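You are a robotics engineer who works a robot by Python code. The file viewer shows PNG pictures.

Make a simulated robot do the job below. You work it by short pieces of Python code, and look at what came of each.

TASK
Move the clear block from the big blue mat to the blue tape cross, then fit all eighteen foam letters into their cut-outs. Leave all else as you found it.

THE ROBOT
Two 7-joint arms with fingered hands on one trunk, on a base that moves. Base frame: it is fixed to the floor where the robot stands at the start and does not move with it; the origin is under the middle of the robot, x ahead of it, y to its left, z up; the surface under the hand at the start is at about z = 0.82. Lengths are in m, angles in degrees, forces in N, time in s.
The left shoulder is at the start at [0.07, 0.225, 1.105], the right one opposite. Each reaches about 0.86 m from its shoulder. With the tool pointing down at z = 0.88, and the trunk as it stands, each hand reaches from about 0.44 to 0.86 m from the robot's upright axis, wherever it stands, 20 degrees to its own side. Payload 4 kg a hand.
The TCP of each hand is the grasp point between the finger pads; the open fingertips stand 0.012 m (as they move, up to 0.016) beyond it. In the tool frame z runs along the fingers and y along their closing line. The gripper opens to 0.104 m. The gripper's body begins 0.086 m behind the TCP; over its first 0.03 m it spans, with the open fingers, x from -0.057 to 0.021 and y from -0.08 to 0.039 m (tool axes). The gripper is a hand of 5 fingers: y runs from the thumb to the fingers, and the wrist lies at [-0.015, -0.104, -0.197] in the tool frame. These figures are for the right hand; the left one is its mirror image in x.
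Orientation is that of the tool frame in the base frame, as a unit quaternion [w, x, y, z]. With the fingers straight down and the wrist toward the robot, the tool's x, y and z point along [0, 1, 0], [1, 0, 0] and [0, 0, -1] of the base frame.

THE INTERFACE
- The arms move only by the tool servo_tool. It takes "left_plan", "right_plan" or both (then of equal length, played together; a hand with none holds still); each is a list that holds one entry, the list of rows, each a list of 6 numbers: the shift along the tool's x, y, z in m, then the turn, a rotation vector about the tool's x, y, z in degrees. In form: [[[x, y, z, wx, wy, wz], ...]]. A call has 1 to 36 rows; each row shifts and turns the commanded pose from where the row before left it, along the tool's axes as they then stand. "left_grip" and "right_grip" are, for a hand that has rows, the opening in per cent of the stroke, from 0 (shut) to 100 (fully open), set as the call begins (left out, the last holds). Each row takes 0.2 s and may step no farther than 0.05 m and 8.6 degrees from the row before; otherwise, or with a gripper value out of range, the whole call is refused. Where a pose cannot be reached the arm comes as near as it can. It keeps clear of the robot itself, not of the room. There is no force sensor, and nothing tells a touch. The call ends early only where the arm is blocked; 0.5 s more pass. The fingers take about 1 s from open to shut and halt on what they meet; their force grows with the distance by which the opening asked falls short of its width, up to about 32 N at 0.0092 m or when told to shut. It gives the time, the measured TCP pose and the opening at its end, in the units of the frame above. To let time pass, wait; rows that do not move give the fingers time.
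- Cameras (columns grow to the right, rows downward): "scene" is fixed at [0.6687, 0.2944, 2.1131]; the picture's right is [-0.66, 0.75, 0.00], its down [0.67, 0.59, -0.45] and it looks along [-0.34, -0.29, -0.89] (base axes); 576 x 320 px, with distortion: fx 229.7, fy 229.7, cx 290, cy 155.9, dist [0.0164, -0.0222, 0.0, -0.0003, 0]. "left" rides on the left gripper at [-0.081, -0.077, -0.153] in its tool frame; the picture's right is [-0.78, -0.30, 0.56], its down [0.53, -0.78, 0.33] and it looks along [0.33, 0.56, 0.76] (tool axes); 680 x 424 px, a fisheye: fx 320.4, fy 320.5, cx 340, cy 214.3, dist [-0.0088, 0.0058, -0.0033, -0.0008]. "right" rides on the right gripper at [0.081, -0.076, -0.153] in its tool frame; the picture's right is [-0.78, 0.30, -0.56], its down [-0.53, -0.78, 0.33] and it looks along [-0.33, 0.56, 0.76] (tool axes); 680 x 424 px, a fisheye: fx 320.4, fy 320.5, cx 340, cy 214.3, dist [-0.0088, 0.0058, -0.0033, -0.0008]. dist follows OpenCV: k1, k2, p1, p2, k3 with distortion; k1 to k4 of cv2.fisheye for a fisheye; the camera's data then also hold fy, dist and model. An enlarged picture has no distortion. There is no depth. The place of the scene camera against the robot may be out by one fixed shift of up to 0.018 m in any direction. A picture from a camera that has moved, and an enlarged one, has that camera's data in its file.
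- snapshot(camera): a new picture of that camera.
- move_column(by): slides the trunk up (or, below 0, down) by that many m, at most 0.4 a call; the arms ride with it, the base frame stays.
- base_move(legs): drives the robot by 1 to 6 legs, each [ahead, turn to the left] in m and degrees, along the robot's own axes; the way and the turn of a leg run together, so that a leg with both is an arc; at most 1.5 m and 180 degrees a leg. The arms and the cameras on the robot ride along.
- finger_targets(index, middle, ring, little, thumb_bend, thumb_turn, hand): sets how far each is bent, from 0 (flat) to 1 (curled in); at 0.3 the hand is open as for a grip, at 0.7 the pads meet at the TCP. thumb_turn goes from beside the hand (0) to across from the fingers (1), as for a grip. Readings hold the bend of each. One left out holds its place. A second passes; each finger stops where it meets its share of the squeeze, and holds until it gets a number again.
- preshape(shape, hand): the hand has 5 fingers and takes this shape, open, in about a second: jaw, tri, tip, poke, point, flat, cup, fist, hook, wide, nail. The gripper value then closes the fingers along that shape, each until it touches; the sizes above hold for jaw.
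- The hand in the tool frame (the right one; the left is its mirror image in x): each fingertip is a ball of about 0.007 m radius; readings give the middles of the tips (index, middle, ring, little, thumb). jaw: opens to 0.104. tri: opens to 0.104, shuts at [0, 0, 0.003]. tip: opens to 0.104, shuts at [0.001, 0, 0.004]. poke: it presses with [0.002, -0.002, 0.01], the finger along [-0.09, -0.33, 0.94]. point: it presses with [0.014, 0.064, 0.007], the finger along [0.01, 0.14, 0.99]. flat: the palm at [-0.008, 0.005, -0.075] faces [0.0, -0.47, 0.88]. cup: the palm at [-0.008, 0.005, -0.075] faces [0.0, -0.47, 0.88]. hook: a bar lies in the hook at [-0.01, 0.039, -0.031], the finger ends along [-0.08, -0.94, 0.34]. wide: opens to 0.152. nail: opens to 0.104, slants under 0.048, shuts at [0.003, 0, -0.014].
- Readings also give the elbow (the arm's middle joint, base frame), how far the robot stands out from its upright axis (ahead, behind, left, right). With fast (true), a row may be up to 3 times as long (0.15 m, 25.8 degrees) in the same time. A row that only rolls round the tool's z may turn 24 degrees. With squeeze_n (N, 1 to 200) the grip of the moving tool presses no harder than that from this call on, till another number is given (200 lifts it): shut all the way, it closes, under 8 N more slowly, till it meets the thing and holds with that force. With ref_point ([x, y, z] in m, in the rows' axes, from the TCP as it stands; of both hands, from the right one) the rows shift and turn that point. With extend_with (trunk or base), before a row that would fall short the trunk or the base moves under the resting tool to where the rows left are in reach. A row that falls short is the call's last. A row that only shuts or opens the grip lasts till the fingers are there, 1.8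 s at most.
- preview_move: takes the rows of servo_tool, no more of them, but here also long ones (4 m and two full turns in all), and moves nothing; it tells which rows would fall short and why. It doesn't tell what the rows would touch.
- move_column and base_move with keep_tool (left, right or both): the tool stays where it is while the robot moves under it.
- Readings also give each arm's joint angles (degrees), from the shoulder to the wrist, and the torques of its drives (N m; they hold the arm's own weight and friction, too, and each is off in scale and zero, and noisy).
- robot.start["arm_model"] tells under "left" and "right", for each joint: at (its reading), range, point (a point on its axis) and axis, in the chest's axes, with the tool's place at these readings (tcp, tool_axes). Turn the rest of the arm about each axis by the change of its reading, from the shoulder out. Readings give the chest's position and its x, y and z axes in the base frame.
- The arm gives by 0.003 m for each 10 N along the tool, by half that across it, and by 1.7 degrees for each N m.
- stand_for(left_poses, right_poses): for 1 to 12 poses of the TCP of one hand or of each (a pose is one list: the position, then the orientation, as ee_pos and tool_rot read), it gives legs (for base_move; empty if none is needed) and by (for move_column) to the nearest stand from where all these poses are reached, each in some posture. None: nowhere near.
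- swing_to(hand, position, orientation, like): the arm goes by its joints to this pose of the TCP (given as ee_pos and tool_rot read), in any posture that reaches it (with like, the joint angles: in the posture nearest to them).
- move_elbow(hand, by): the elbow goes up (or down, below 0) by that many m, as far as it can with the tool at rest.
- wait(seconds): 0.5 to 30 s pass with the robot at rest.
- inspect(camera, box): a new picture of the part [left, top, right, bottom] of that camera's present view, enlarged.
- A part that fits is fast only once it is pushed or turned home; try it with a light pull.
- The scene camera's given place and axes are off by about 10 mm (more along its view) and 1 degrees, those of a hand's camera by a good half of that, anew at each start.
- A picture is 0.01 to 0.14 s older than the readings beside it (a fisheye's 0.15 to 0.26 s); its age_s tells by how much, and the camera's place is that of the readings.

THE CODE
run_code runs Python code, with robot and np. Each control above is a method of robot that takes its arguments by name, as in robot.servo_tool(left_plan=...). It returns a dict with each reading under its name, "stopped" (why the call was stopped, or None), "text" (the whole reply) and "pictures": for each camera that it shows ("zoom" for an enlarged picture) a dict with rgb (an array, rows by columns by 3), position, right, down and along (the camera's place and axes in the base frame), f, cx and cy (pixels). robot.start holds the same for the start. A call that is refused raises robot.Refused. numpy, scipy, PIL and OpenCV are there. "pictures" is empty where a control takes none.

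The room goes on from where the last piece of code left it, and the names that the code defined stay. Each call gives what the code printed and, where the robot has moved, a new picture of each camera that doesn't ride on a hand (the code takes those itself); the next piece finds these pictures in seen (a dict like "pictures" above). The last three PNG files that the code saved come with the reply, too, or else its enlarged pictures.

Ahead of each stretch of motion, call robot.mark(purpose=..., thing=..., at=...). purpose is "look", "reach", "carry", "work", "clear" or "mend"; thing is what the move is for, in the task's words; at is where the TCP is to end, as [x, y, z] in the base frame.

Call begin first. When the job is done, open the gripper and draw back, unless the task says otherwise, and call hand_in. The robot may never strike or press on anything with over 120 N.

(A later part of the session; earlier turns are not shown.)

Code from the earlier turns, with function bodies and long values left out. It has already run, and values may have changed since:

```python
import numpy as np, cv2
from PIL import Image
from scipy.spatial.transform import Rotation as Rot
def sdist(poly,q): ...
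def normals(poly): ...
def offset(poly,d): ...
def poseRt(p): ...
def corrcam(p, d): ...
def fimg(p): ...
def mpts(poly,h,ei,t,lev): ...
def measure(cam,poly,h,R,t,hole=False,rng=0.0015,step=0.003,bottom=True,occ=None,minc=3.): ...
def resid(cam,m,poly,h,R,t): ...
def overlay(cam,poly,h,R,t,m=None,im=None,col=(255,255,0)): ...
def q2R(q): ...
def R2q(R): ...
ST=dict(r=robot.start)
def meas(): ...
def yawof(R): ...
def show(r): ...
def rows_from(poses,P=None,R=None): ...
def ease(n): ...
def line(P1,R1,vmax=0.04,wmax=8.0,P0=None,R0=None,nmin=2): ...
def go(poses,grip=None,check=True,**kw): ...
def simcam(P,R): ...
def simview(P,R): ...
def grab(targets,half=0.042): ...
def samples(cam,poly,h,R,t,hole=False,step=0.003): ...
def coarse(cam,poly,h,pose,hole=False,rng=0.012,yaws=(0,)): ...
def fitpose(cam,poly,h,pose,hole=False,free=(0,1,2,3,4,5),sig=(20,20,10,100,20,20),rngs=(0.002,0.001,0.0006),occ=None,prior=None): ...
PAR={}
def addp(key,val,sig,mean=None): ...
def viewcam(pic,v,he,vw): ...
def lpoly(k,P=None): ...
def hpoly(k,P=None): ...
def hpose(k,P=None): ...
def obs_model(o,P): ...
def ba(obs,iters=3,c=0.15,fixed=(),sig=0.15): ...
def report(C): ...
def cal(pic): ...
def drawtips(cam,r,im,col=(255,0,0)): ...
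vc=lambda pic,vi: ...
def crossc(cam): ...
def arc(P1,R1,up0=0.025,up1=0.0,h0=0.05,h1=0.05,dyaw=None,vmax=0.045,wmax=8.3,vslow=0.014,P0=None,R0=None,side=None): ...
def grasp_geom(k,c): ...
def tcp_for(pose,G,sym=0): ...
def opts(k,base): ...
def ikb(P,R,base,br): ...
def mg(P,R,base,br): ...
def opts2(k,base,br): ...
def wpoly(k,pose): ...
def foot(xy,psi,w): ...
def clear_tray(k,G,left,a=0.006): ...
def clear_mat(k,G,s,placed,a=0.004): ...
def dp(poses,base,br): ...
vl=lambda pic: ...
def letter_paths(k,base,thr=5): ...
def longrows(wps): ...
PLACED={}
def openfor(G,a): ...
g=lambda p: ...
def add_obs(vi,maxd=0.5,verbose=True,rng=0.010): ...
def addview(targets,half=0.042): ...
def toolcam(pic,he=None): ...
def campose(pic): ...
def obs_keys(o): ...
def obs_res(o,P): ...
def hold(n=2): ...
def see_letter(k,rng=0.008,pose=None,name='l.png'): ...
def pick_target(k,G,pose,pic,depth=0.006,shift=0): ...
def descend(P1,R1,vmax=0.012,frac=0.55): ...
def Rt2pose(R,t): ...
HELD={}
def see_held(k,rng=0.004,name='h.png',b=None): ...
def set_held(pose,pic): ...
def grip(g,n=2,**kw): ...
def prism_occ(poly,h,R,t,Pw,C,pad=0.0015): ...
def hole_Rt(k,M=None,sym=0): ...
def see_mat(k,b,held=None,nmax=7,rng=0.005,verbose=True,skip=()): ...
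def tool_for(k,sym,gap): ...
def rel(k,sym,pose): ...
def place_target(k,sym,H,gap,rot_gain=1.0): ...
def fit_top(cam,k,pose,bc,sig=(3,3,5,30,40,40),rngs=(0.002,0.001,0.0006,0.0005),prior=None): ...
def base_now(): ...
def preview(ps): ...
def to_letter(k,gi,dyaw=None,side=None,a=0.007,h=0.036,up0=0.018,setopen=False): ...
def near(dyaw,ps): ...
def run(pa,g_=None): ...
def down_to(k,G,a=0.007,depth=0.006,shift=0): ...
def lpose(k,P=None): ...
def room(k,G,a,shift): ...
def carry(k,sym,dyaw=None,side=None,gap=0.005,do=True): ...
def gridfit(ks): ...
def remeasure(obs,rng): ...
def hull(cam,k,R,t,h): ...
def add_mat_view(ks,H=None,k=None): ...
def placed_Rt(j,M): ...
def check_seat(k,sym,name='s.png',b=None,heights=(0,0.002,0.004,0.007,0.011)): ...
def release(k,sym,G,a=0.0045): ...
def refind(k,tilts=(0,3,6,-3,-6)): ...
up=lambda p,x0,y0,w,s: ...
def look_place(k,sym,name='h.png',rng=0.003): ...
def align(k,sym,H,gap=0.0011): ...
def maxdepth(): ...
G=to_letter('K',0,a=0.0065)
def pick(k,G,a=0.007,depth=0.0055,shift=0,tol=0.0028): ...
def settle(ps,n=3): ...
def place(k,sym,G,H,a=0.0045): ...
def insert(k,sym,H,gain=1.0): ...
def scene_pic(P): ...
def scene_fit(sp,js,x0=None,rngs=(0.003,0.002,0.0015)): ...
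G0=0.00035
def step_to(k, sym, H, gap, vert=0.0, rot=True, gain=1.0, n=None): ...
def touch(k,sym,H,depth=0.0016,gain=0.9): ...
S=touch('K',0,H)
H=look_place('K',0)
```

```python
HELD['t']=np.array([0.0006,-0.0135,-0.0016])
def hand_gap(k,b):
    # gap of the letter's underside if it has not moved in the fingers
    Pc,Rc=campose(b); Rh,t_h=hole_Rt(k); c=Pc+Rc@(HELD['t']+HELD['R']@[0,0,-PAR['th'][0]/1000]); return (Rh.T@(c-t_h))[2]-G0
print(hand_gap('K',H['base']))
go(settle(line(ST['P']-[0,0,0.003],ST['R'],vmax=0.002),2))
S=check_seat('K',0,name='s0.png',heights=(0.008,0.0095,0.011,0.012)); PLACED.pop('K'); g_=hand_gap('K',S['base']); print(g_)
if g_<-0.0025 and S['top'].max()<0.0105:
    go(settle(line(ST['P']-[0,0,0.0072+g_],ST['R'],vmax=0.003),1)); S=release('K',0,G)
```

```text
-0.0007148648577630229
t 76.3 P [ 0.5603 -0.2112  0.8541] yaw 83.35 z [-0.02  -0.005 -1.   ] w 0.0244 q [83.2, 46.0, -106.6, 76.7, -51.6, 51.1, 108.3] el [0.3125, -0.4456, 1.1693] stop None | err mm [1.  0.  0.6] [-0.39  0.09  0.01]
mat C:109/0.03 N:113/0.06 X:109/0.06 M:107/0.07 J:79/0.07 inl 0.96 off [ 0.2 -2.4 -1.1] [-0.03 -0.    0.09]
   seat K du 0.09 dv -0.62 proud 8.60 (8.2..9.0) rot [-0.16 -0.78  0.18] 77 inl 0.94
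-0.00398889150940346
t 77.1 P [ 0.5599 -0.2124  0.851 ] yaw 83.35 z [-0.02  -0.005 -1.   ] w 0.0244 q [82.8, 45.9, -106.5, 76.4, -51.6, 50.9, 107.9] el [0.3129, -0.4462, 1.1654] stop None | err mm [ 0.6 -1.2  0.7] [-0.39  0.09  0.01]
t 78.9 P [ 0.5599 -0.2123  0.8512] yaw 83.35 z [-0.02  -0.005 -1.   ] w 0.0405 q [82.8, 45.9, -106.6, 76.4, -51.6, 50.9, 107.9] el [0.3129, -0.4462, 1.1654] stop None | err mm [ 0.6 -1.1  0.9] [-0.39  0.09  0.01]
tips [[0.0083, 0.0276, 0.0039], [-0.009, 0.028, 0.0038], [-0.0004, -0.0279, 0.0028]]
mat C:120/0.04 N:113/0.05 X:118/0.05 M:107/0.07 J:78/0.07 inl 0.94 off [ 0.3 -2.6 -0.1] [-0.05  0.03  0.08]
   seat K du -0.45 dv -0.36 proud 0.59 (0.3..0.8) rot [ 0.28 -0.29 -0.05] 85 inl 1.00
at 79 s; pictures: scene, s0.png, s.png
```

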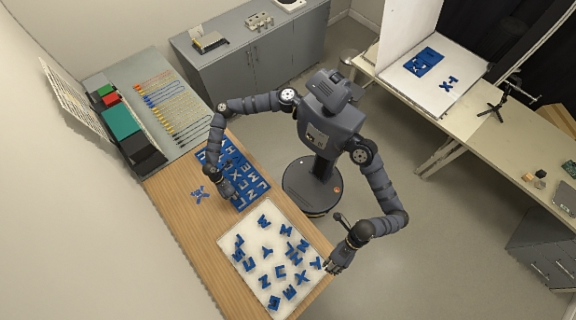

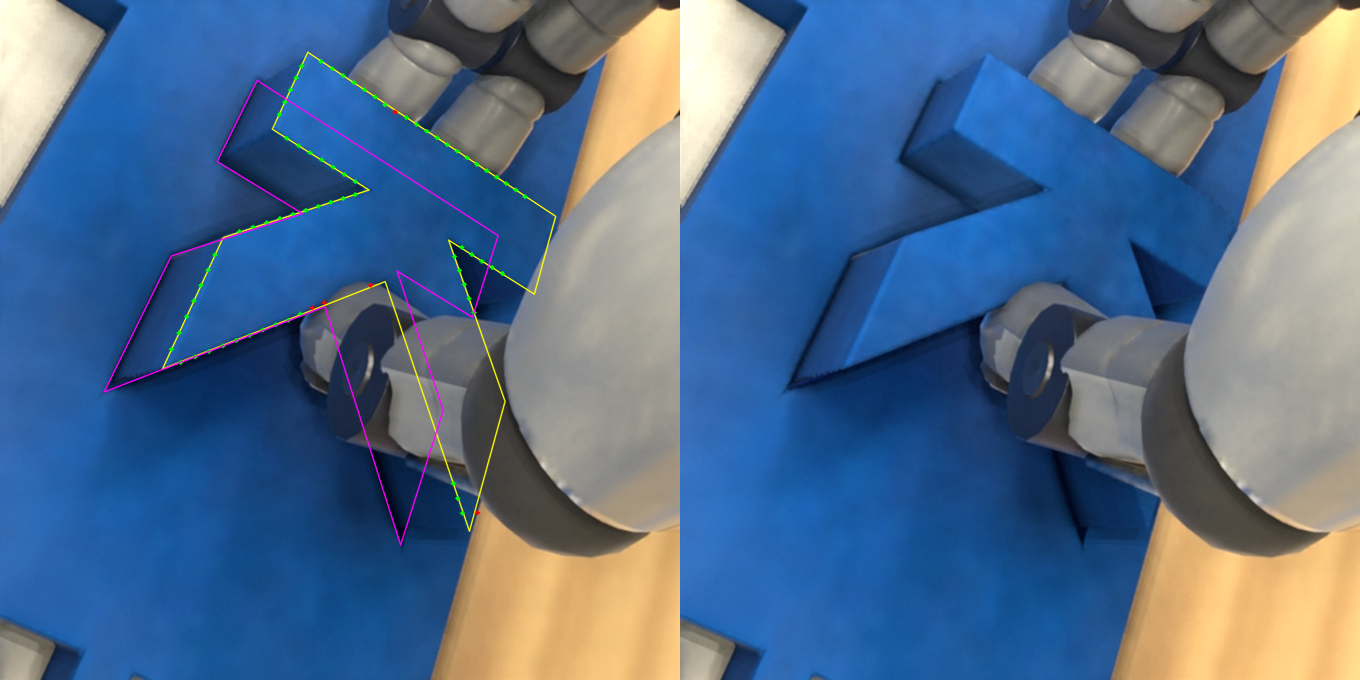

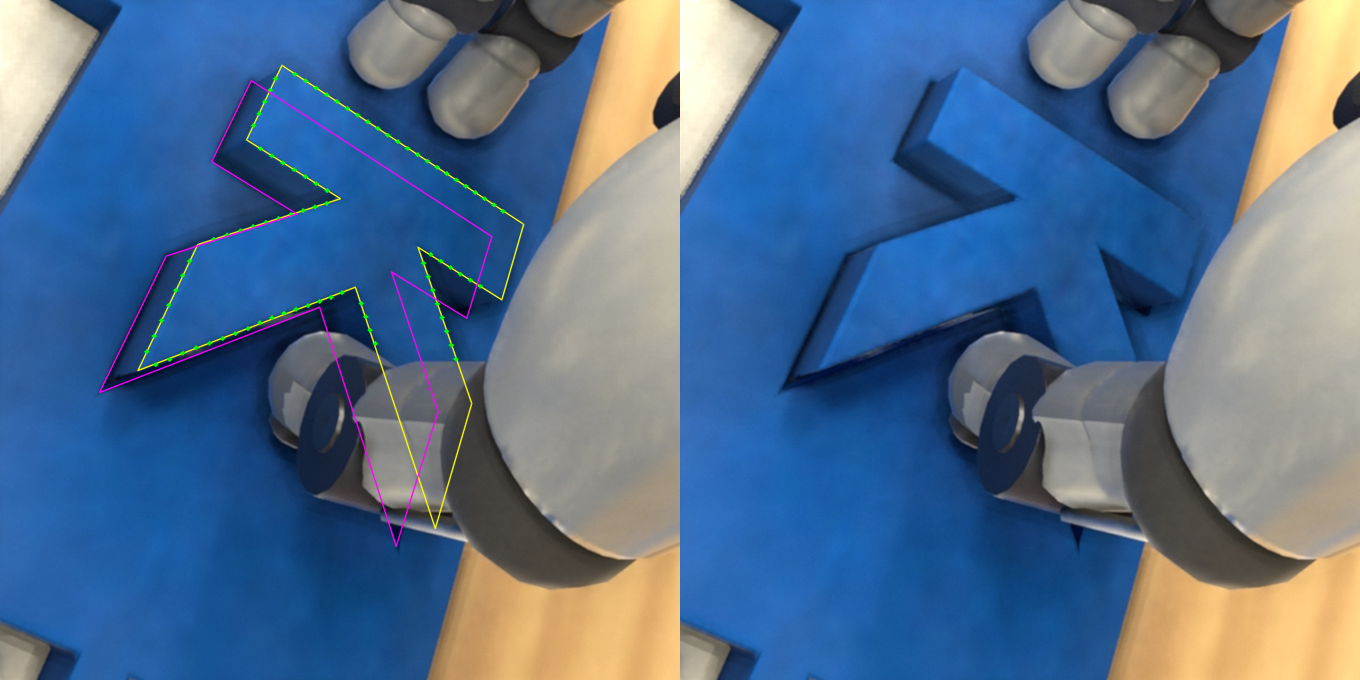

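```python
def combo(names,out='c.png',scale=1.0):
    ims=[np.array(Image.open(n)) for n in names]; h=min(i.shape[0] for i in ims); S_=np.hstack([i[:h] for i in ims])
    Image.fromarray(S_).resize((int(S_.shape[1]*scale),int(h*scale))).save(out)
import os
_save=Image.Image.save
def quiet(fn,*a,**k):
    return fn(*a,**k)
G=to_letter('W',0,a=0.007,setopen=True)
H=pick('W',G,a=0.007,depth=0.0052)
```

```text
room on tray [('rim', np.float64(29.4)), ('rim', np.float64(36.4)), ('M', np.float64(45.5))]
11 rows
t 81.2 P [0.5572 0.0262 0.8802] yaw 83.35 z [-0.004 -0.004 -1.   ] w 0.0725 q [90.1, 18.3, -112.7, 77.0, -58.4, 37.0, 137.5] el [0.3894, -0.3087, 1.1936] stop None | err mm [-0.2  0.  -1.2] [-0.22  0.24  0.1 ]
letter W score 0.30 123 inl 1.00 vs model [-0.7 -0.4  0.1  1.7 -1.4 -0.9]
move [  0.6  -0.3 -33.2] dyaw -0.15
t 82.9 P [0.5572 0.0256 0.8482] yaw 83.46 z [-0.004 -0.004 -1.   ] w 0.0725 q [86.4, 17.4, -113.0, 74.3, -58.8, 35.4, 134.9] el [0.3898, -0.3036, 1.1732] stop None | err mm [-0.8 -0.3 -0. ] [-0.22  0.24  0.37]
letter W score 0.29 117 inl 0.99 vs model [ 1.2 -0.  -0.2 -0.5 -0.1 -0.9]
move [ 0.1  0.3 -1.7] dyaw -0.15
t 85.5 P [0.5572 0.0255 0.8484] yaw 83.35 z [-0.004 -0.002 -1.   ] w 0.0522 q [86.4, 17.4, -113.0, 74.3, -58.8, 35.4, 134.9] el [0.3898, -0.3036, 1.1732] stop None | err mm [-0.8 -0.4  0.2] [-0.1   0.24  0.25]
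tips [[0.0091, 0.0351, 0.0039], [-0.0087, 0.0316, 0.0038], [-0.0002, -0.0345, 0.0029]]
held W score 0.26 95 inl 0.99 shift mm [-0.65 -0.35 -0.3 ] deg [ 1.12 -0.15 -0.21] t [-1.5 -0.2  0.4]
at 86 s; pictures: scene, l.png, l2.png, h.png
```

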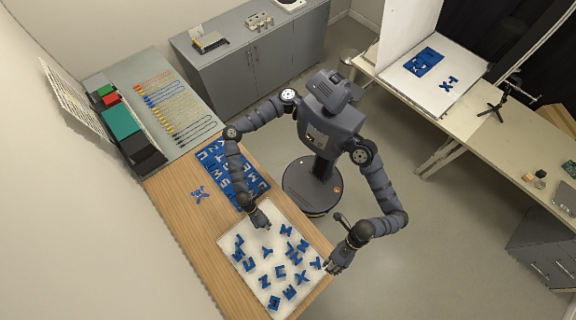

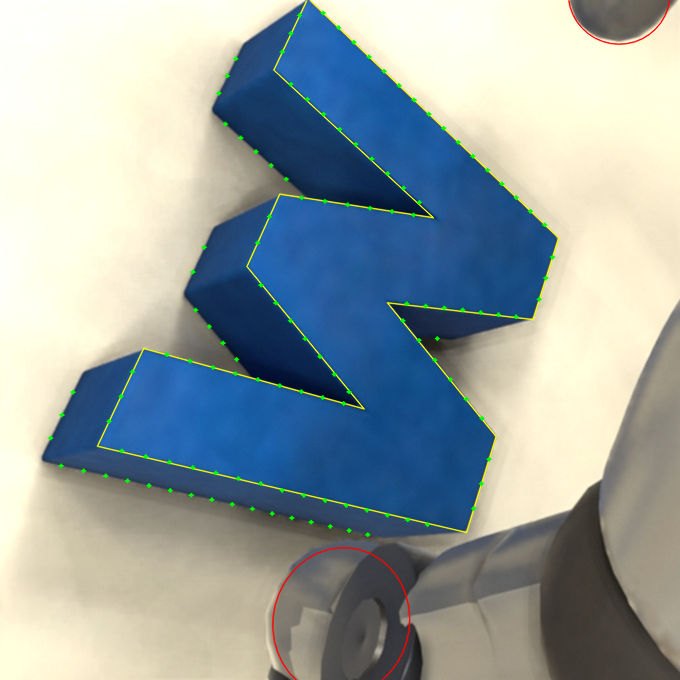

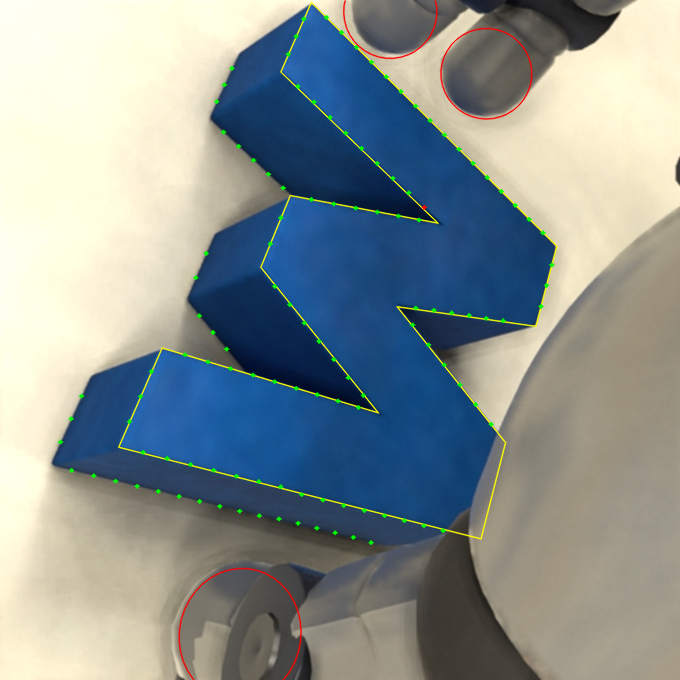

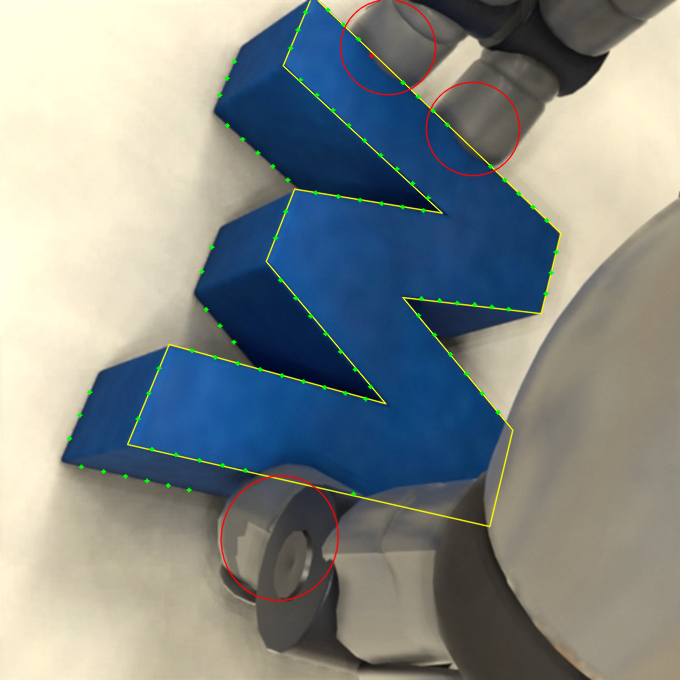

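```python
ST['matoff']=[0,-0.0025,-0.0003]
H=carry('W',0,dyaw=179,gap=0.0065)
```

```text
27 rows every row is in reach
t 91.0 P [ 0.5389 -0.3836  0.8684] yaw -98.61 z [ 0.006 -0.006 -1.   ] w 0.052 q [97.6, 42.9, -126.1, 87.7, -105.6, 89.4, -33.8] el [0.3204, -0.4368, 1.2225] stop None | err mm [ 1.  -0.3  1.8] [-0.34  0.12  0.18]
[[0.0091, 0.0351, 0.0039], [-0.0087, 0.0316, 0.0038], [-0.0002, -0.0345, 0.0029]]
held W score 0.24 100 inl 0.91 shift mm [0.39 0.26 0.21] deg [-0.28 -0.29 -0.99] t [-1.1 -0.5  0.2]
mat W:21/0.09 S:118/0.05 F:30/0.07 V:50/0.04 U:97/0.04 inl 0.98 off [-0.3 -2.9  0.1] [ 0.07 -0.28 -0.06]
   bottom vs cut-out: du -0.47 dv 0.81 gap 7.93 (7.5..8.4) rot [ 0.75 -0.26 -0.06] free -0.03
at 91 s; pictures: scene, h.png, r.png
```

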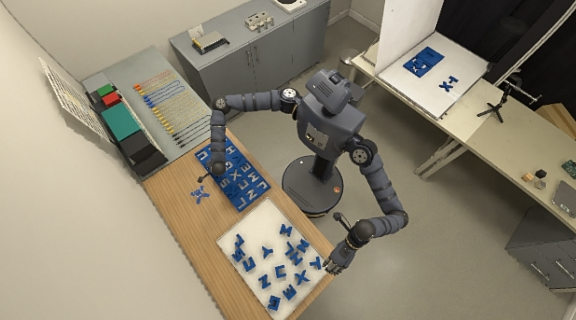

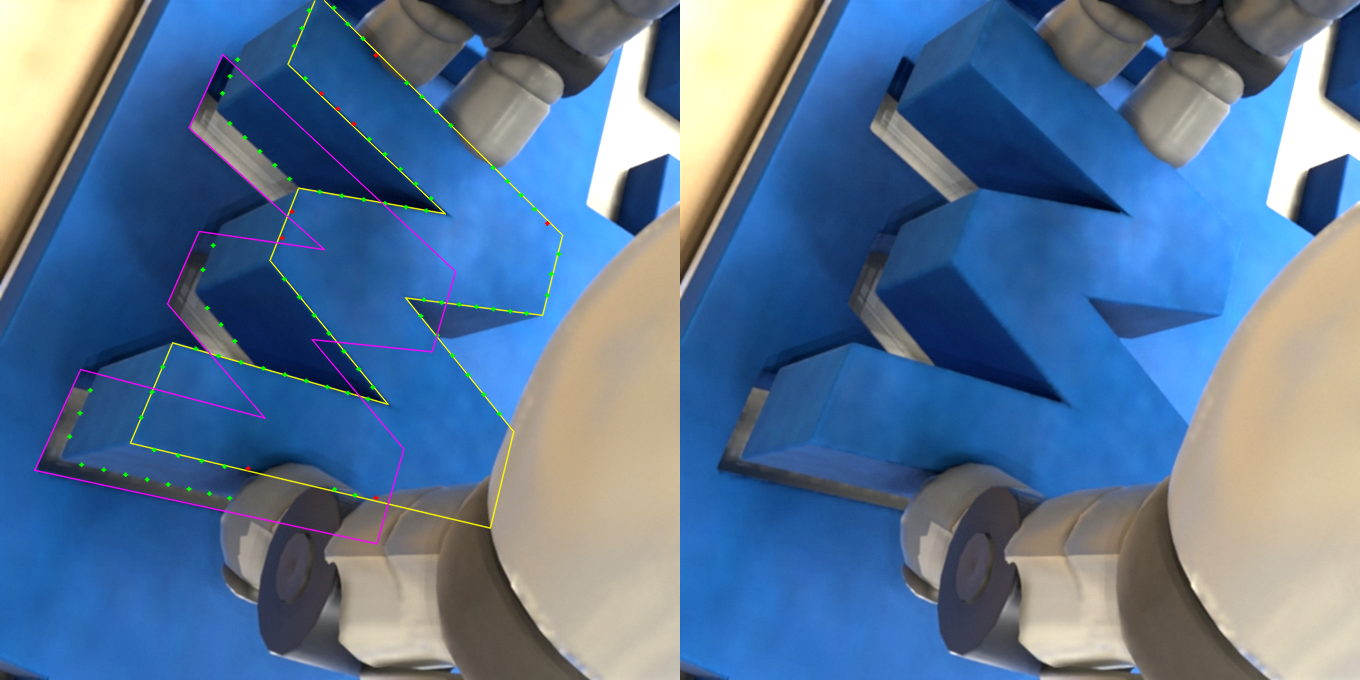

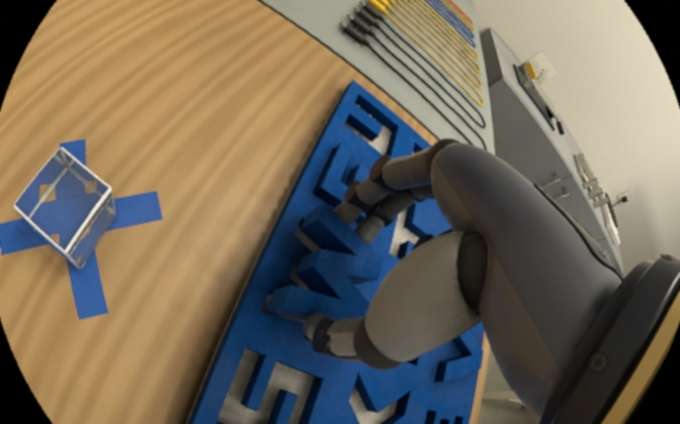

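```python
def okfit(H): return H['inl']>0.8 and H['minl']>0.8 and H['mn']>60 and H['n']>35
def finish(k,sym,G,S,a=0.0045):
    g_=hand_gap(k,S['base']); Pt=ST['P']-[0,0,maxdepth()+g_]
    robot.mark(purpose='carry',thing='foam letter '+k,at=list(Pt))
    go(settle(line(Pt,ST['R'],vmax=0.0035),1)); return release(k,sym,G,a)
def touch(k,sym,H,depth=0.003,gain=0.9):
    Pc,Rc=campose(H['pic']); Pd,Rd=tool_for(k,sym,-depth+G0); c=HELD['t']+HELD['R']@[0,0,-PAR['th'][0]/1000]
    rv=Rot.from_matrix(Rd@Rc.T).as_rotvec(); rv=np.array([0,0,rv[2]*(abs(rv[2])>np.radians(0.35))]); dR=Rot.from_rotvec(rv).as_matrix()
    d=Pd+Rd@c-dR@Rc@c-Pc; d[:2]*=gain; print('   move',np.round(d*1000,2),np.degrees(rv).round(2)); P0=ST['P'].copy(); Rt=dR@ST['R']
    go(settle([(P0+d*[1,1,0.1],Rt),(P0+d*[1,1,0.3],Rt),(P0+d*[1,1,0.65],Rt),(P0+d,Rt)],2))
    return entered(k,sym)
def entered(k,sym):
    S=check_seat(k,sym,name='s0.png',heights=(0.007,0.0085,0.010,0.0115)); PLACED.pop(k); S['g']=hand_gap(k,S['base'])
    S['in']=S['top'].max()<0.0112 and S['g']<-0.0015 and np.abs(S['rv'][:2]).max()<2.2; print('   hand gap %.2f'%(S['g']*1000),'in' if S['in'] else 'NOT IN'); return S
def place(k,sym,G,H,a=0.0045):
    if not okfit(H): print('poor fit'); return H,None
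    tilt=np.abs(H['rel']['rv'][:2]).max()
    step_to(k,sym,H,0.0021,vert=0.003,rot=tilt>0.9); H=look_place(k,sym)
    if not okfit(H): print('poor fit'); return H,None
    if H['rel']['free']<0.00005:
        step_to(k,sym,H,max(0.0011,min(0.0016,H['rel']['c'][2]-G0-0.0006)),vert=0.0,rot=False,gain=0.85); H=look_place(k,sym)
        if not okfit(H) or H['rel']['free']<-0.0001: print('not lined up'); return H,None
    S=touch(k,sym,H)
    if S['in']: S=finish(k,sym,G,S,a); S['done']=True
    return H,S
H,S=place('W',0,G,H)
```

```text
move [-0.84 -0.35 -5.49] [0. 0. 0.]
t 92.3 P [ 0.538  -0.3843  0.8624] yaw -98.61 z [ 0.006 -0.006 -1.   ] w 0.052 q [96.8, 42.7, -126.2, 87.3, -106.0, 88.9, -33.5] el [0.3216, -0.4341, 1.2168] stop None | err mm [ 1.  -0.7  1.3] [-0.34  0.12  0.18]
held W score 0.24 99 inl 0.91 shift mm [0.08 0.05 0.12] deg [-0.02 -0.3  -0.86] t [-1.2 -0.4  0.3]
mat W:6/0.04 S:118/0.06 F:29/0.06 V:53/0.04 U:89/0.05 inl 0.98 off [ 1.5 -0.8 -0.6] [ 0.06 -0.14  0.07]
   bottom vs cut-out: du 0.40 dv -0.11 gap 1.41 (1.0..1.9) rot [ 0.76 -0.26 -0.16] free 0.39
   move [ 0.15  0.34 -4.06] [0. 0. 0.]
t 93.6 P [ 0.5367 -0.3843  0.8584] yaw -98.61 z [ 0.006 -0.006 -1.   ] w 0.052 q [96.3, 42.6, -126.3, 87.1, -106.2, 88.5, -33.3] el [0.3245, -0.4363, 1.217] stop None | err mm [-0.5 -1.   1.3] [-0.34  0.12  0.18]
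mat S:116/0.05 F:29/0.07 V:44/0.02 U:91/0.04 inl 0.98 off [-0.2 -0.8  0.4] [ 0.13 -0.17 -0.06]
   seat W du 0.08 dv -0.58 proud 9.28 (8.9..9.7) rot [ 0.89  0.07 -0.23] 104 inl 0.86
   hand gap -3.19 in
t 94.3 P [ 0.537  -0.3841  0.8507] yaw -98.61 z [ 0.006 -0.006 -1.   ] w 0.052 q [95.4, 42.2, -126.3, 86.4, -106.4, 87.8, -33.1] el [0.3248, -0.4356, 1.212] stop None | err mm [-0.2 -0.8 -0. ] [-0.34  0.12  0.18]
t 96.1 P [ 0.5369 -0.3842  0.851 ] yaw -98.61 z [ 0.006 -0.006 -1.   ] w 0.0666 q [95.4, 42.2, -126.3, 86.5, -106.4, 87.9, -33.1] el [0.3248, -0.4356, 1.212] stop None | err mm [-0.3 -0.9  0.3] [-0.34  0.12  0.18]
tips [[0.009, 0.0413, 0.0045], [-0.008, 0.0408, 0.0044], [-0.0002, -0.0402, 0.003]]
mat S:117/0.08 V:40/0.03 U:93/0.05 inl 0.99 off [ 0.3 -1.4  0.1] [ 0.14 -0.06  0.07]
   seat W du 0.43 dv 0.39 proud -0.51 (-0.7..-0.4) rot [-0.1  -0.23  0.07] 122 inl 0.98
at 96 s; pictures: scene, h.png, s0.png, s.png
```

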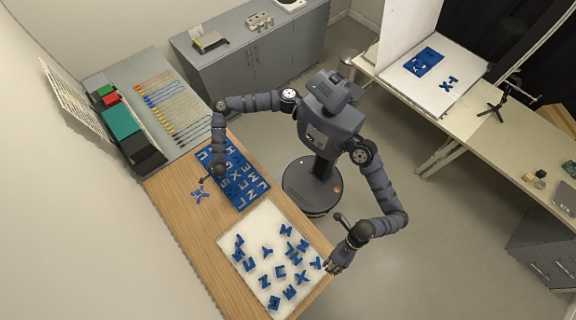

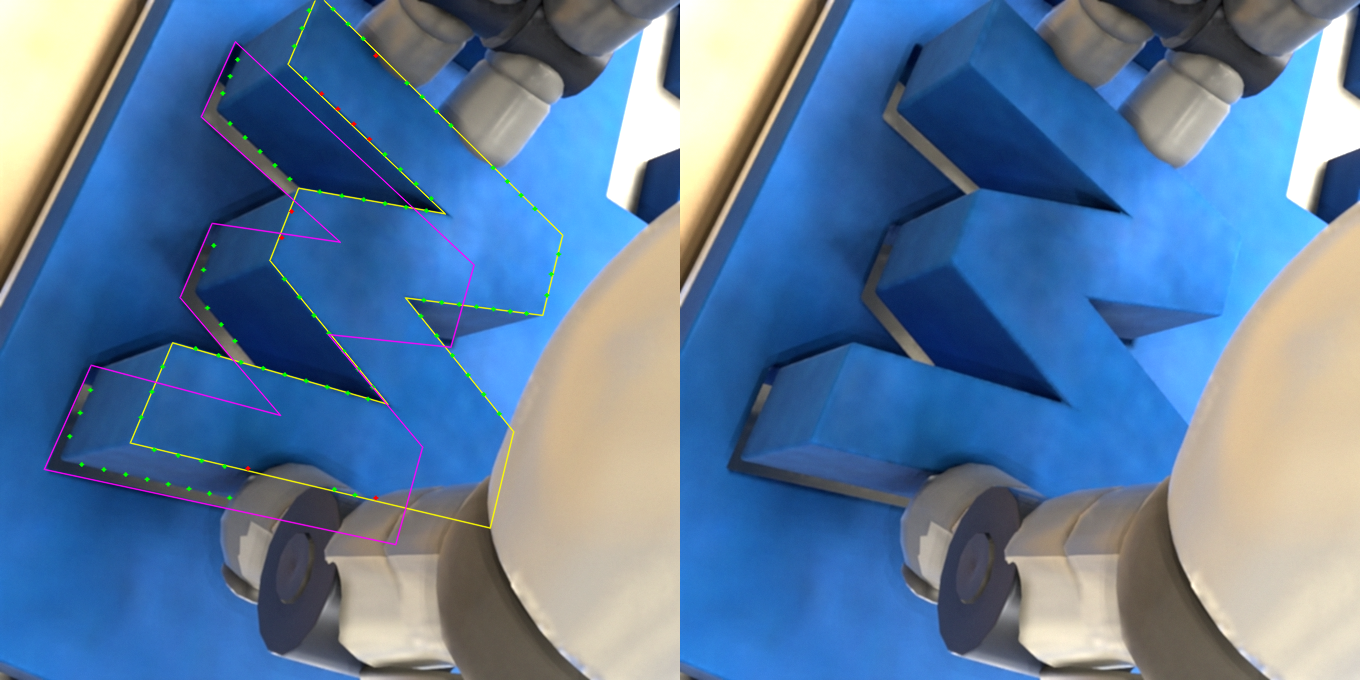

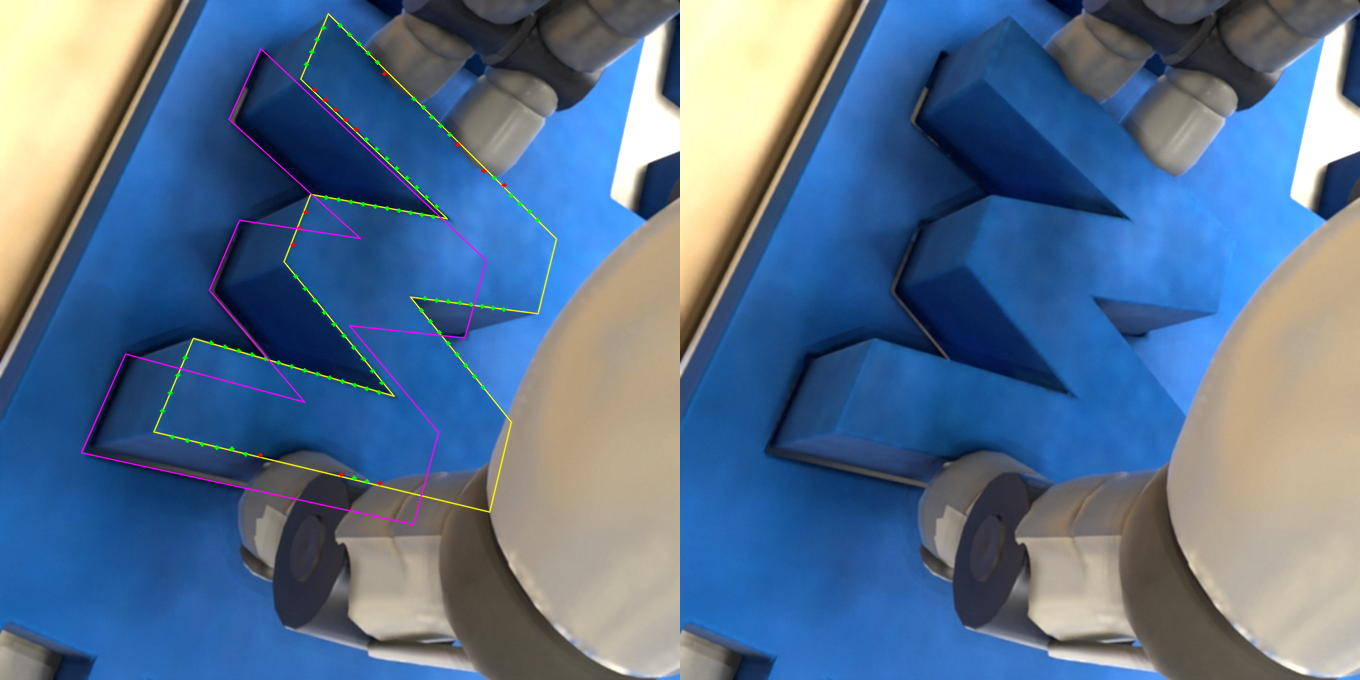

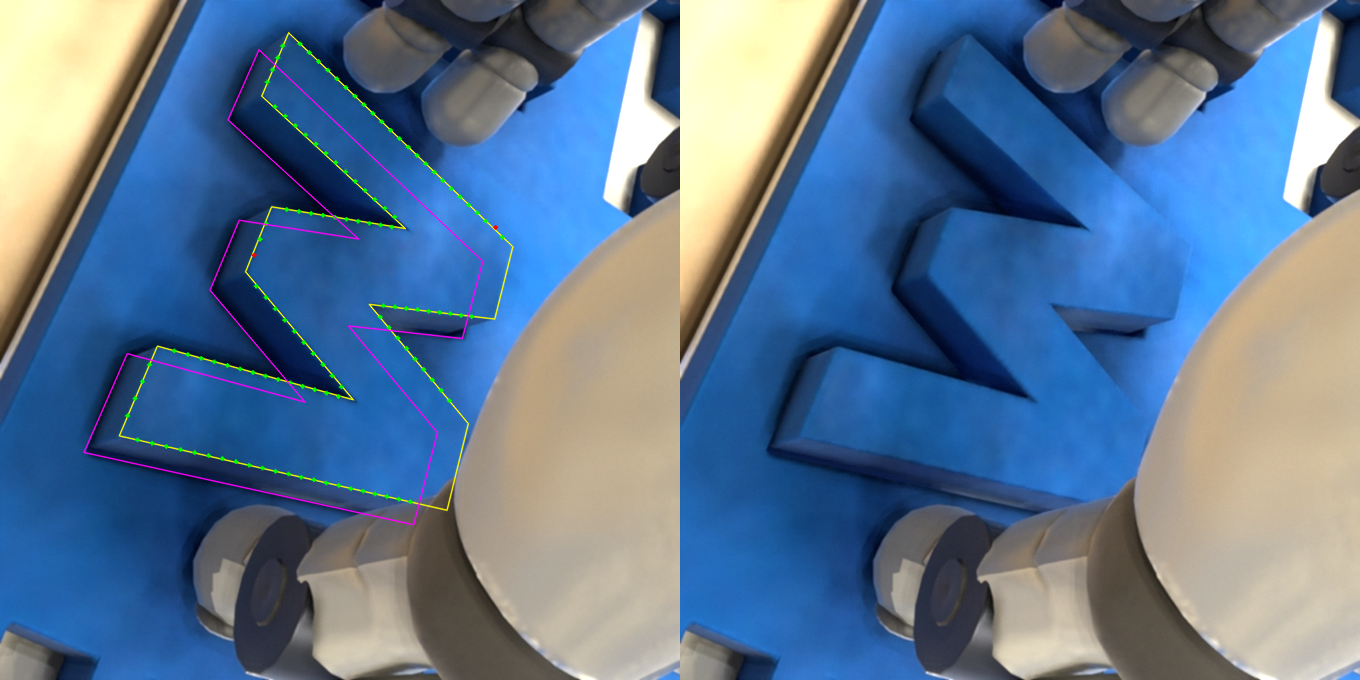

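```python
G=to_letter('M',0,dyaw=-148,a=0.007,setopen=True)
H=pick('M',G,a=0.007,depth=0.0058)
```

```text
room on tray [('rim', np.float64(12.7)), ('rim', np.float64(16.1)), ('L', np.float64(33.1))]
23 rows
t 100.8 P [0.5118 0.1468 0.88  ] yaw 114.01 z [-0.001 -0.004 -1.   ] w 0.0703 q [82.9, -2.7, -102.5, 55.4, -53.5, 58.4, 110.5] el [0.3957, -0.19, 1.1524] stop None | err mm [-1.7  0.8 -1.4] [-0.25  0.06  0.25]
letter M score 0.28 106 inl 0.96 vs model [-0.4  0.6 -0.6  0.  -0.2 -0.9]
move [  0.8   0.3 -34.7] dyaw -0.19
t 102.5 P [0.5127 0.1453 0.8469] yaw 113.65 z [-0.001 -0.004 -1.   ] w 0.0703 q [75.7, -3.8, -96.6, 51.1, -62.1, 60.1, 109.3] el [0.388, -0.184, 1.1164] stop None | err mm [-1.6 -1.   0.2] [-0.25  0.07  0.09]
letter M score 0.28 103 inl 0.93 vs model [ 0.4 -0.4  0.3 -0.9  0.5 -0. ]
move [ 0.2  0.3 -1.3] dyaw 0.01
t 105.3 P [0.5127 0.1454 0.8471] yaw 113.65 z [-0.001 -0.004 -1.   ] w 0.052 q [75.7, -3.8, -96.6, 51.2, -62.1, 60.1, 109.4] el [0.388, -0.184, 1.1164] stop None | err mm [-1.6 -0.9  0.4] [-0.25  0.07  0.09]
tips [[0.0097, 0.0334, 0.0039], [-0.0086, 0.0326, 0.0033], [0.0005, -0.0351, 0.0026]]
held M score 0.26 91 inl 0.91 shift mm [ 0.72 -1.56  0.14] deg [-1.04  0.31  0.33] t [-0.4 -1.6 -0.9]
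at 105 s; pictures: scene, l.png, l2.png, h.png
```

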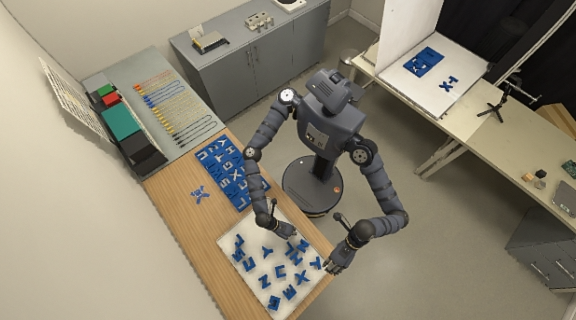

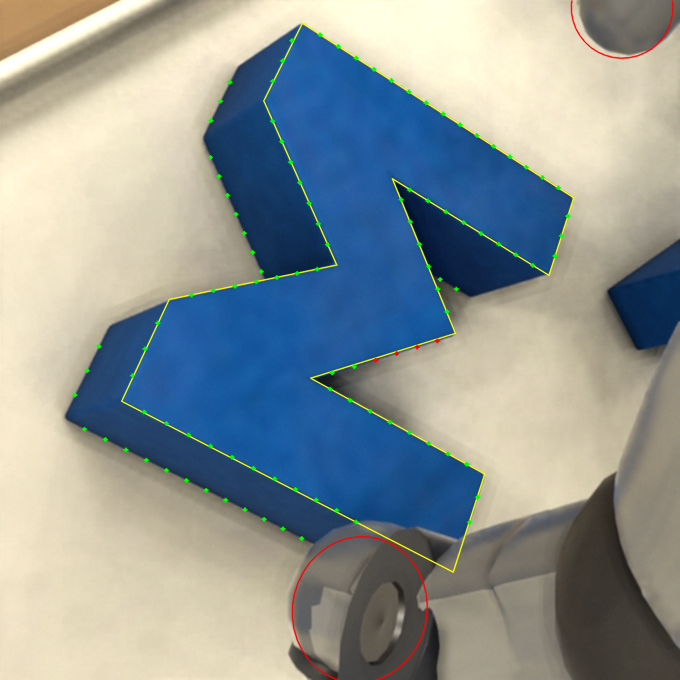

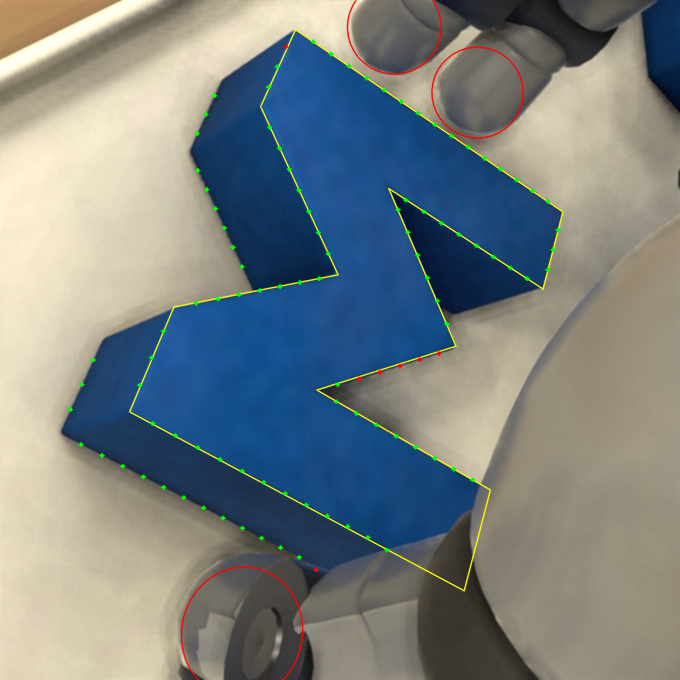

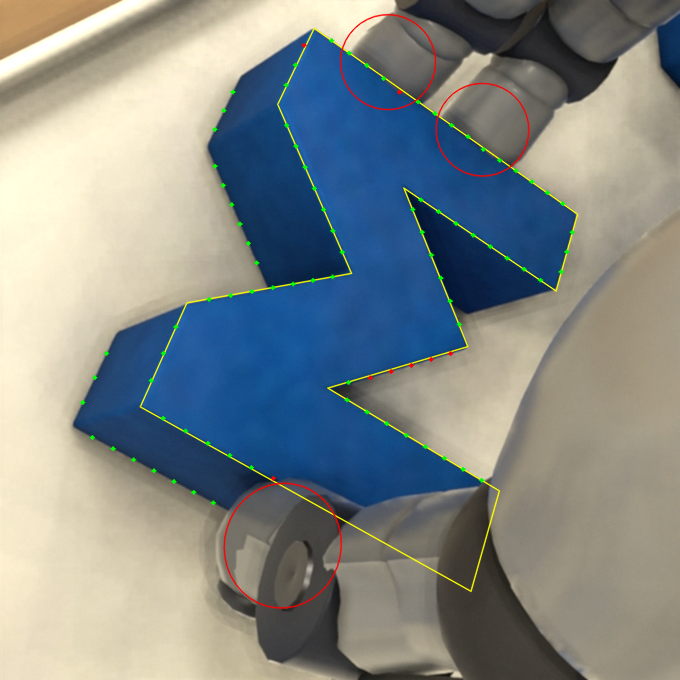

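```python
H=carry('M',0,dyaw=148,gap=0.0065)
H,S=place('M',0,G,H)
```

```text
24 rows every row is in reach
t 110.4 P [ 0.407  -0.2083  0.8653] yaw -96.77 z [ 0.004  0.008 -1.   ] w 0.052 q [97.1, 28.4, -124.3, 114.6, -96.0, 95.9, 2.9] el [0.3651, -0.3681, 1.2243] stop None | err mm [-1.5 -1.6  0.1] [-0.07 -0.07  0.02]
[[0.0097, 0.0334, 0.0039], [-0.0086, 0.0326, 0.0033], [0.0005, -0.0351, 0.0026]]
held M score 0.24 90 inl 0.97 shift mm [ 0.29  0.05 -0.1 ] deg [-0.39 -0.27 -1.52] t [-0.1 -1.6 -0.8]
mat M:20/0.11 C:96/0.03 J:43/0.12 E:50/0.05 N:67/0.07 X:120/0.04 K:63/0.08 inl 0.96 off [ 0.2 -1.5 -0.4] [0.04 0.13 0.12]
   bottom vs cut-out: du 2.60 dv -0.20 gap 6.23 (5.5..7.0) rot [ 1.68 -0.08 -0.36] free -1.84
   move [ 1.13  2.44 -3.78] [0.31 1.65 0.36]
t 111.7 P [ 0.4088 -0.2045  0.8624] yaw -96.20 z [-0.025  0.015 -1.   ] w 0.0513 q [96.5, 27.9, -123.9, 112.9, -95.0, 95.7, 0.4] el [0.3675, -0.3666, 1.2225] stop None | err mm [-0.8 -0.2  1. ] [ 0.07 -0.03  0.24]
held M score 0.24 90 inl 0.94 shift mm [-0.56  0.14  0.64] deg [1.1  1.4  1.31] t [-0.8 -1.6 -1.3]
mat M:6/0.18 C:106/0.02 J:74/0.09 E:41/0.06 N:81/0.07 X:123/0.04 K:63/0.05 inl 0.95 off [-0.4  0.  -0.6] [-0.03  0.08  0.06]
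   bottom vs cut-out: du -1.81 dv -0.39 gap 3.57 (2.3..4.8) rot [-1.4   1.27  1.22] free -1.51
   move [ 0.08 -1.59 -1.62] [ 0.    0.   -1.22]
t 112.8 P [ 0.4096 -0.2064  0.8609] yaw -97.69 z [-0.027  0.014 -1.   ] w 0.0513 q [96.2, 28.1, -123.8, 112.3, -94.5, 95.7, 1.1] el [0.3693, -0.3662, 1.2188] stop None | err mm [-0.1 -0.5  1.1] [-0.06  0.11 -0.03]
held M score 0.24 90 inl 0.96 shift mm [0.04 0.1  0.17] deg [-0.04  1.32  1.45] t [-0.9 -1.6 -1.2]
mat M:5/0.11 C:106/0.04 J:61/0.10 E:41/0.04 N:90/0.05 X:122/0.04 K:63/0.05 inl 0.96 off [ 0.2  1.1 -0. ] [-0.07  0.13  0.  ]
   bottom vs cut-out: du -0.25 dv -0.14 gap 1.83 (0.6..3.1) rot [-1.5   1.19 -0.33] free 0.42
   move [ 0.08 -0.24 -4.48] [0. 0. 0.]
t 114.1 P [ 0.4097 -0.2063  0.8566] yaw -97.69 z [-0.027  0.016 -1.   ] w 0.0513 q [95.7, 28.0, -124.1, 112.1, -95.0, 95.3, 1.2] el [0.3708, -0.3629, 1.2161] stop None | err mm [-0.1 -0.2  1.3] [ 0.06  0.1  -0.03]
mat C:106/0.02 J:60/0.10 N:91/0.06 X:122/0.05 K:62/0.16 V:68/0.09 S:126/0.05 inl 0.96 off [ 0.4  0.1 -0.9] [ 0.07 -0.08  0.12]
   seat M du 0.25 dv 0.89 proud 9.74 (7.9..11.5) rot [-2.    1.85 -0.65] 103 inl 0.95
   hand gap -2.77 NOT IN
at 114 s; pictures: scene, r.png, h.png, s0.png
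```

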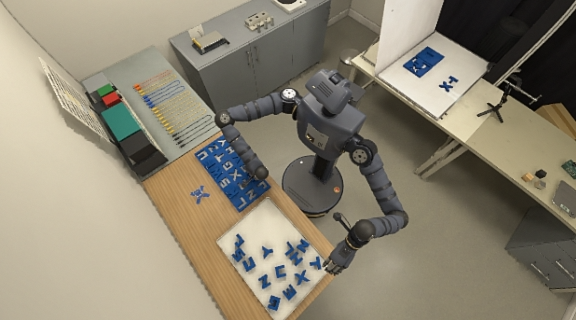

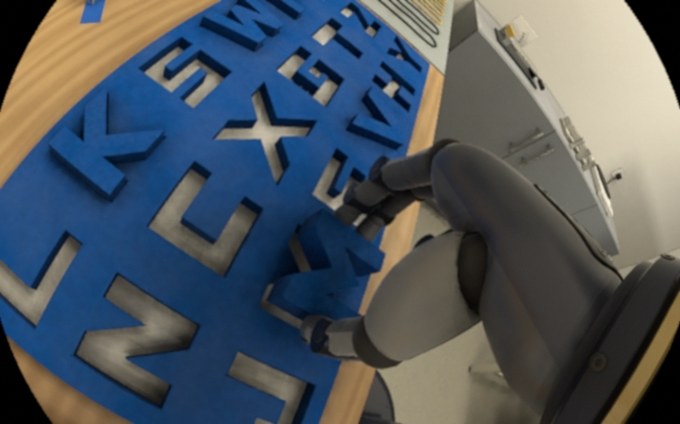

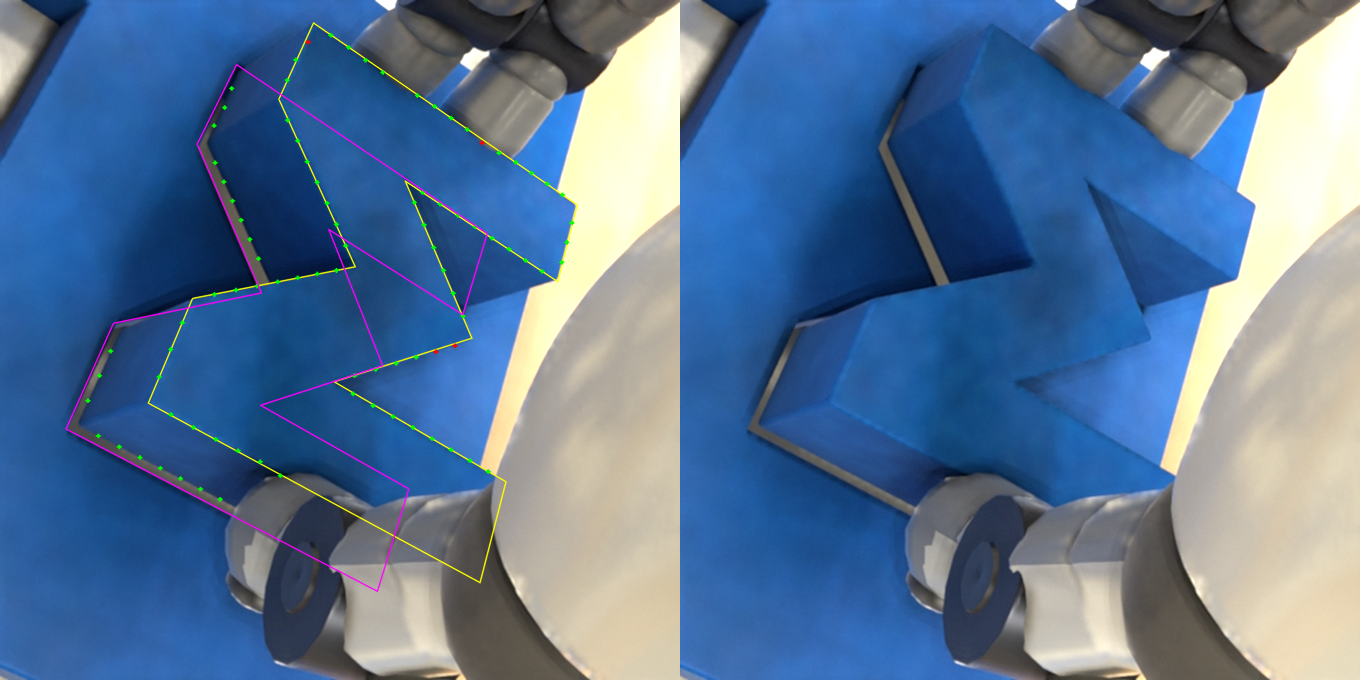

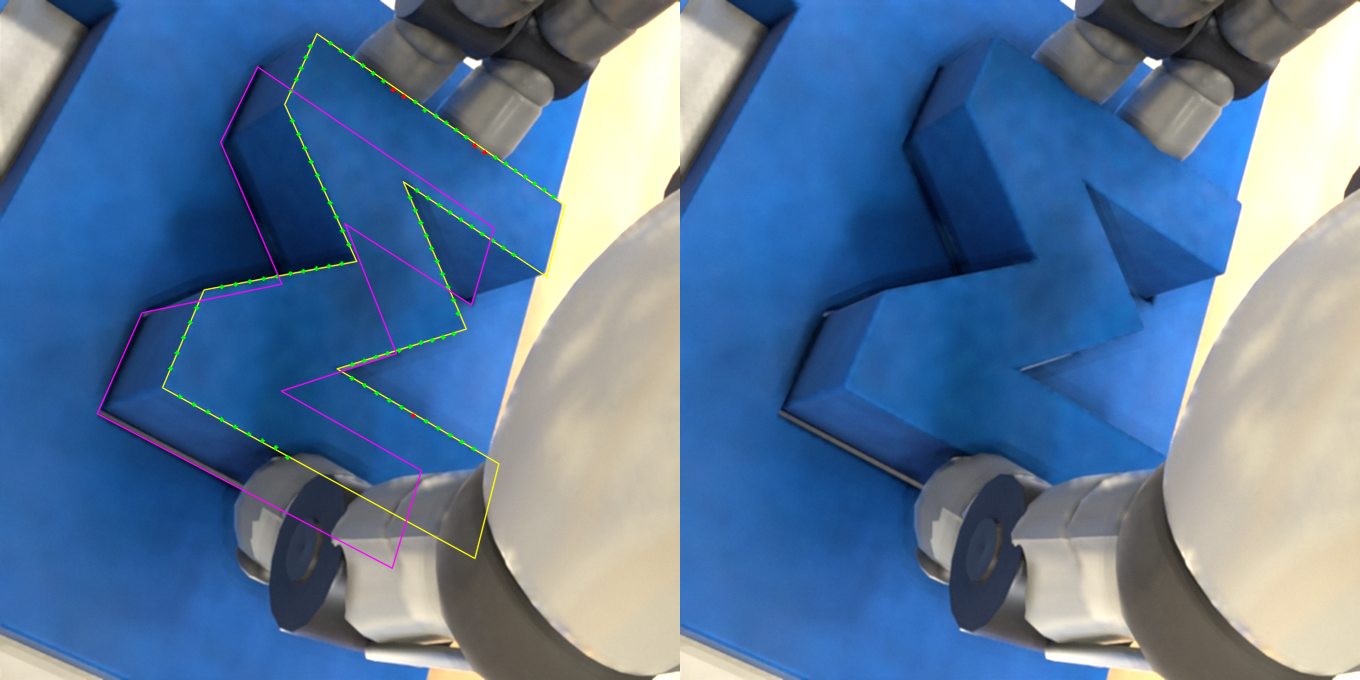

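```python
def finish(k,sym,G,S,a=0.0045):
    Pc,Rc=campose(S['base']); Rh,t_h=hole_Rt(k); tips=np.array(ST['r']['right_fingertips'])[[0,1,4]].copy(); tips[:,2]=0.004
    hb=((tips@Rc.T+Pc-t_h)@Rh)[:,2].min()-0.007-G0; g_=hand_gap(k,S['base'])
    Pt=ST['P']-[0,0,min(hb-0.0008,0.0092+g_)]
    robot.mark(purpose='carry',thing='foam letter '+k,at=list(Pt))
    go(settle(line(Pt,ST['R'],vmax=0.0035),1)); return release(k,sym,G,a)
S=finish('M',0,G,S)
```

```text
t 114.8 P [ 0.4088 -0.2072  0.8518] yaw -97.69 z [-0.027  0.014 -1.   ] w 0.0513 q [95.0, 27.8, -124.3, 111.6, -95.5, 95.0, 1.3] el [0.37, -0.3662, 1.2138] stop None | err mm [-1.  -1.1  1.4] [-0.06  0.11 -0.03]
t 116.6 P [ 0.4089 -0.2072  0.852 ] yaw -97.69 z [-0.027  0.014 -1.   ] w 0.0701 q [95.1, 27.8, -124.3, 111.6, -95.5, 95.0, 1.3] el [0.3714, -0.3632, 1.2126] stop None | err mm [-0.9 -1.1  1.6] [-0.06  0.11 -0.03]
tips [[0.0074, 0.0426, 0.0044], [-0.0085, 0.0421, 0.0034], [-0.0005, -0.0434, 0.0027]]
mat C:107/0.03 N:94/0.07 X:124/0.07 K:63/0.15 V:68/0.11 S:126/0.05 G:100/0.04 inl 0.96 off [ 0.2 -1.1 -0.5] [-0.05 -0.02  0.03]
   seat M du -0.21 dv 0.08 proud 0.70 (0.5..0.9) rot [-0.26  0.25 -0.67] 113 inl 0.98
at 117 s; pictures: scene, s.png
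```

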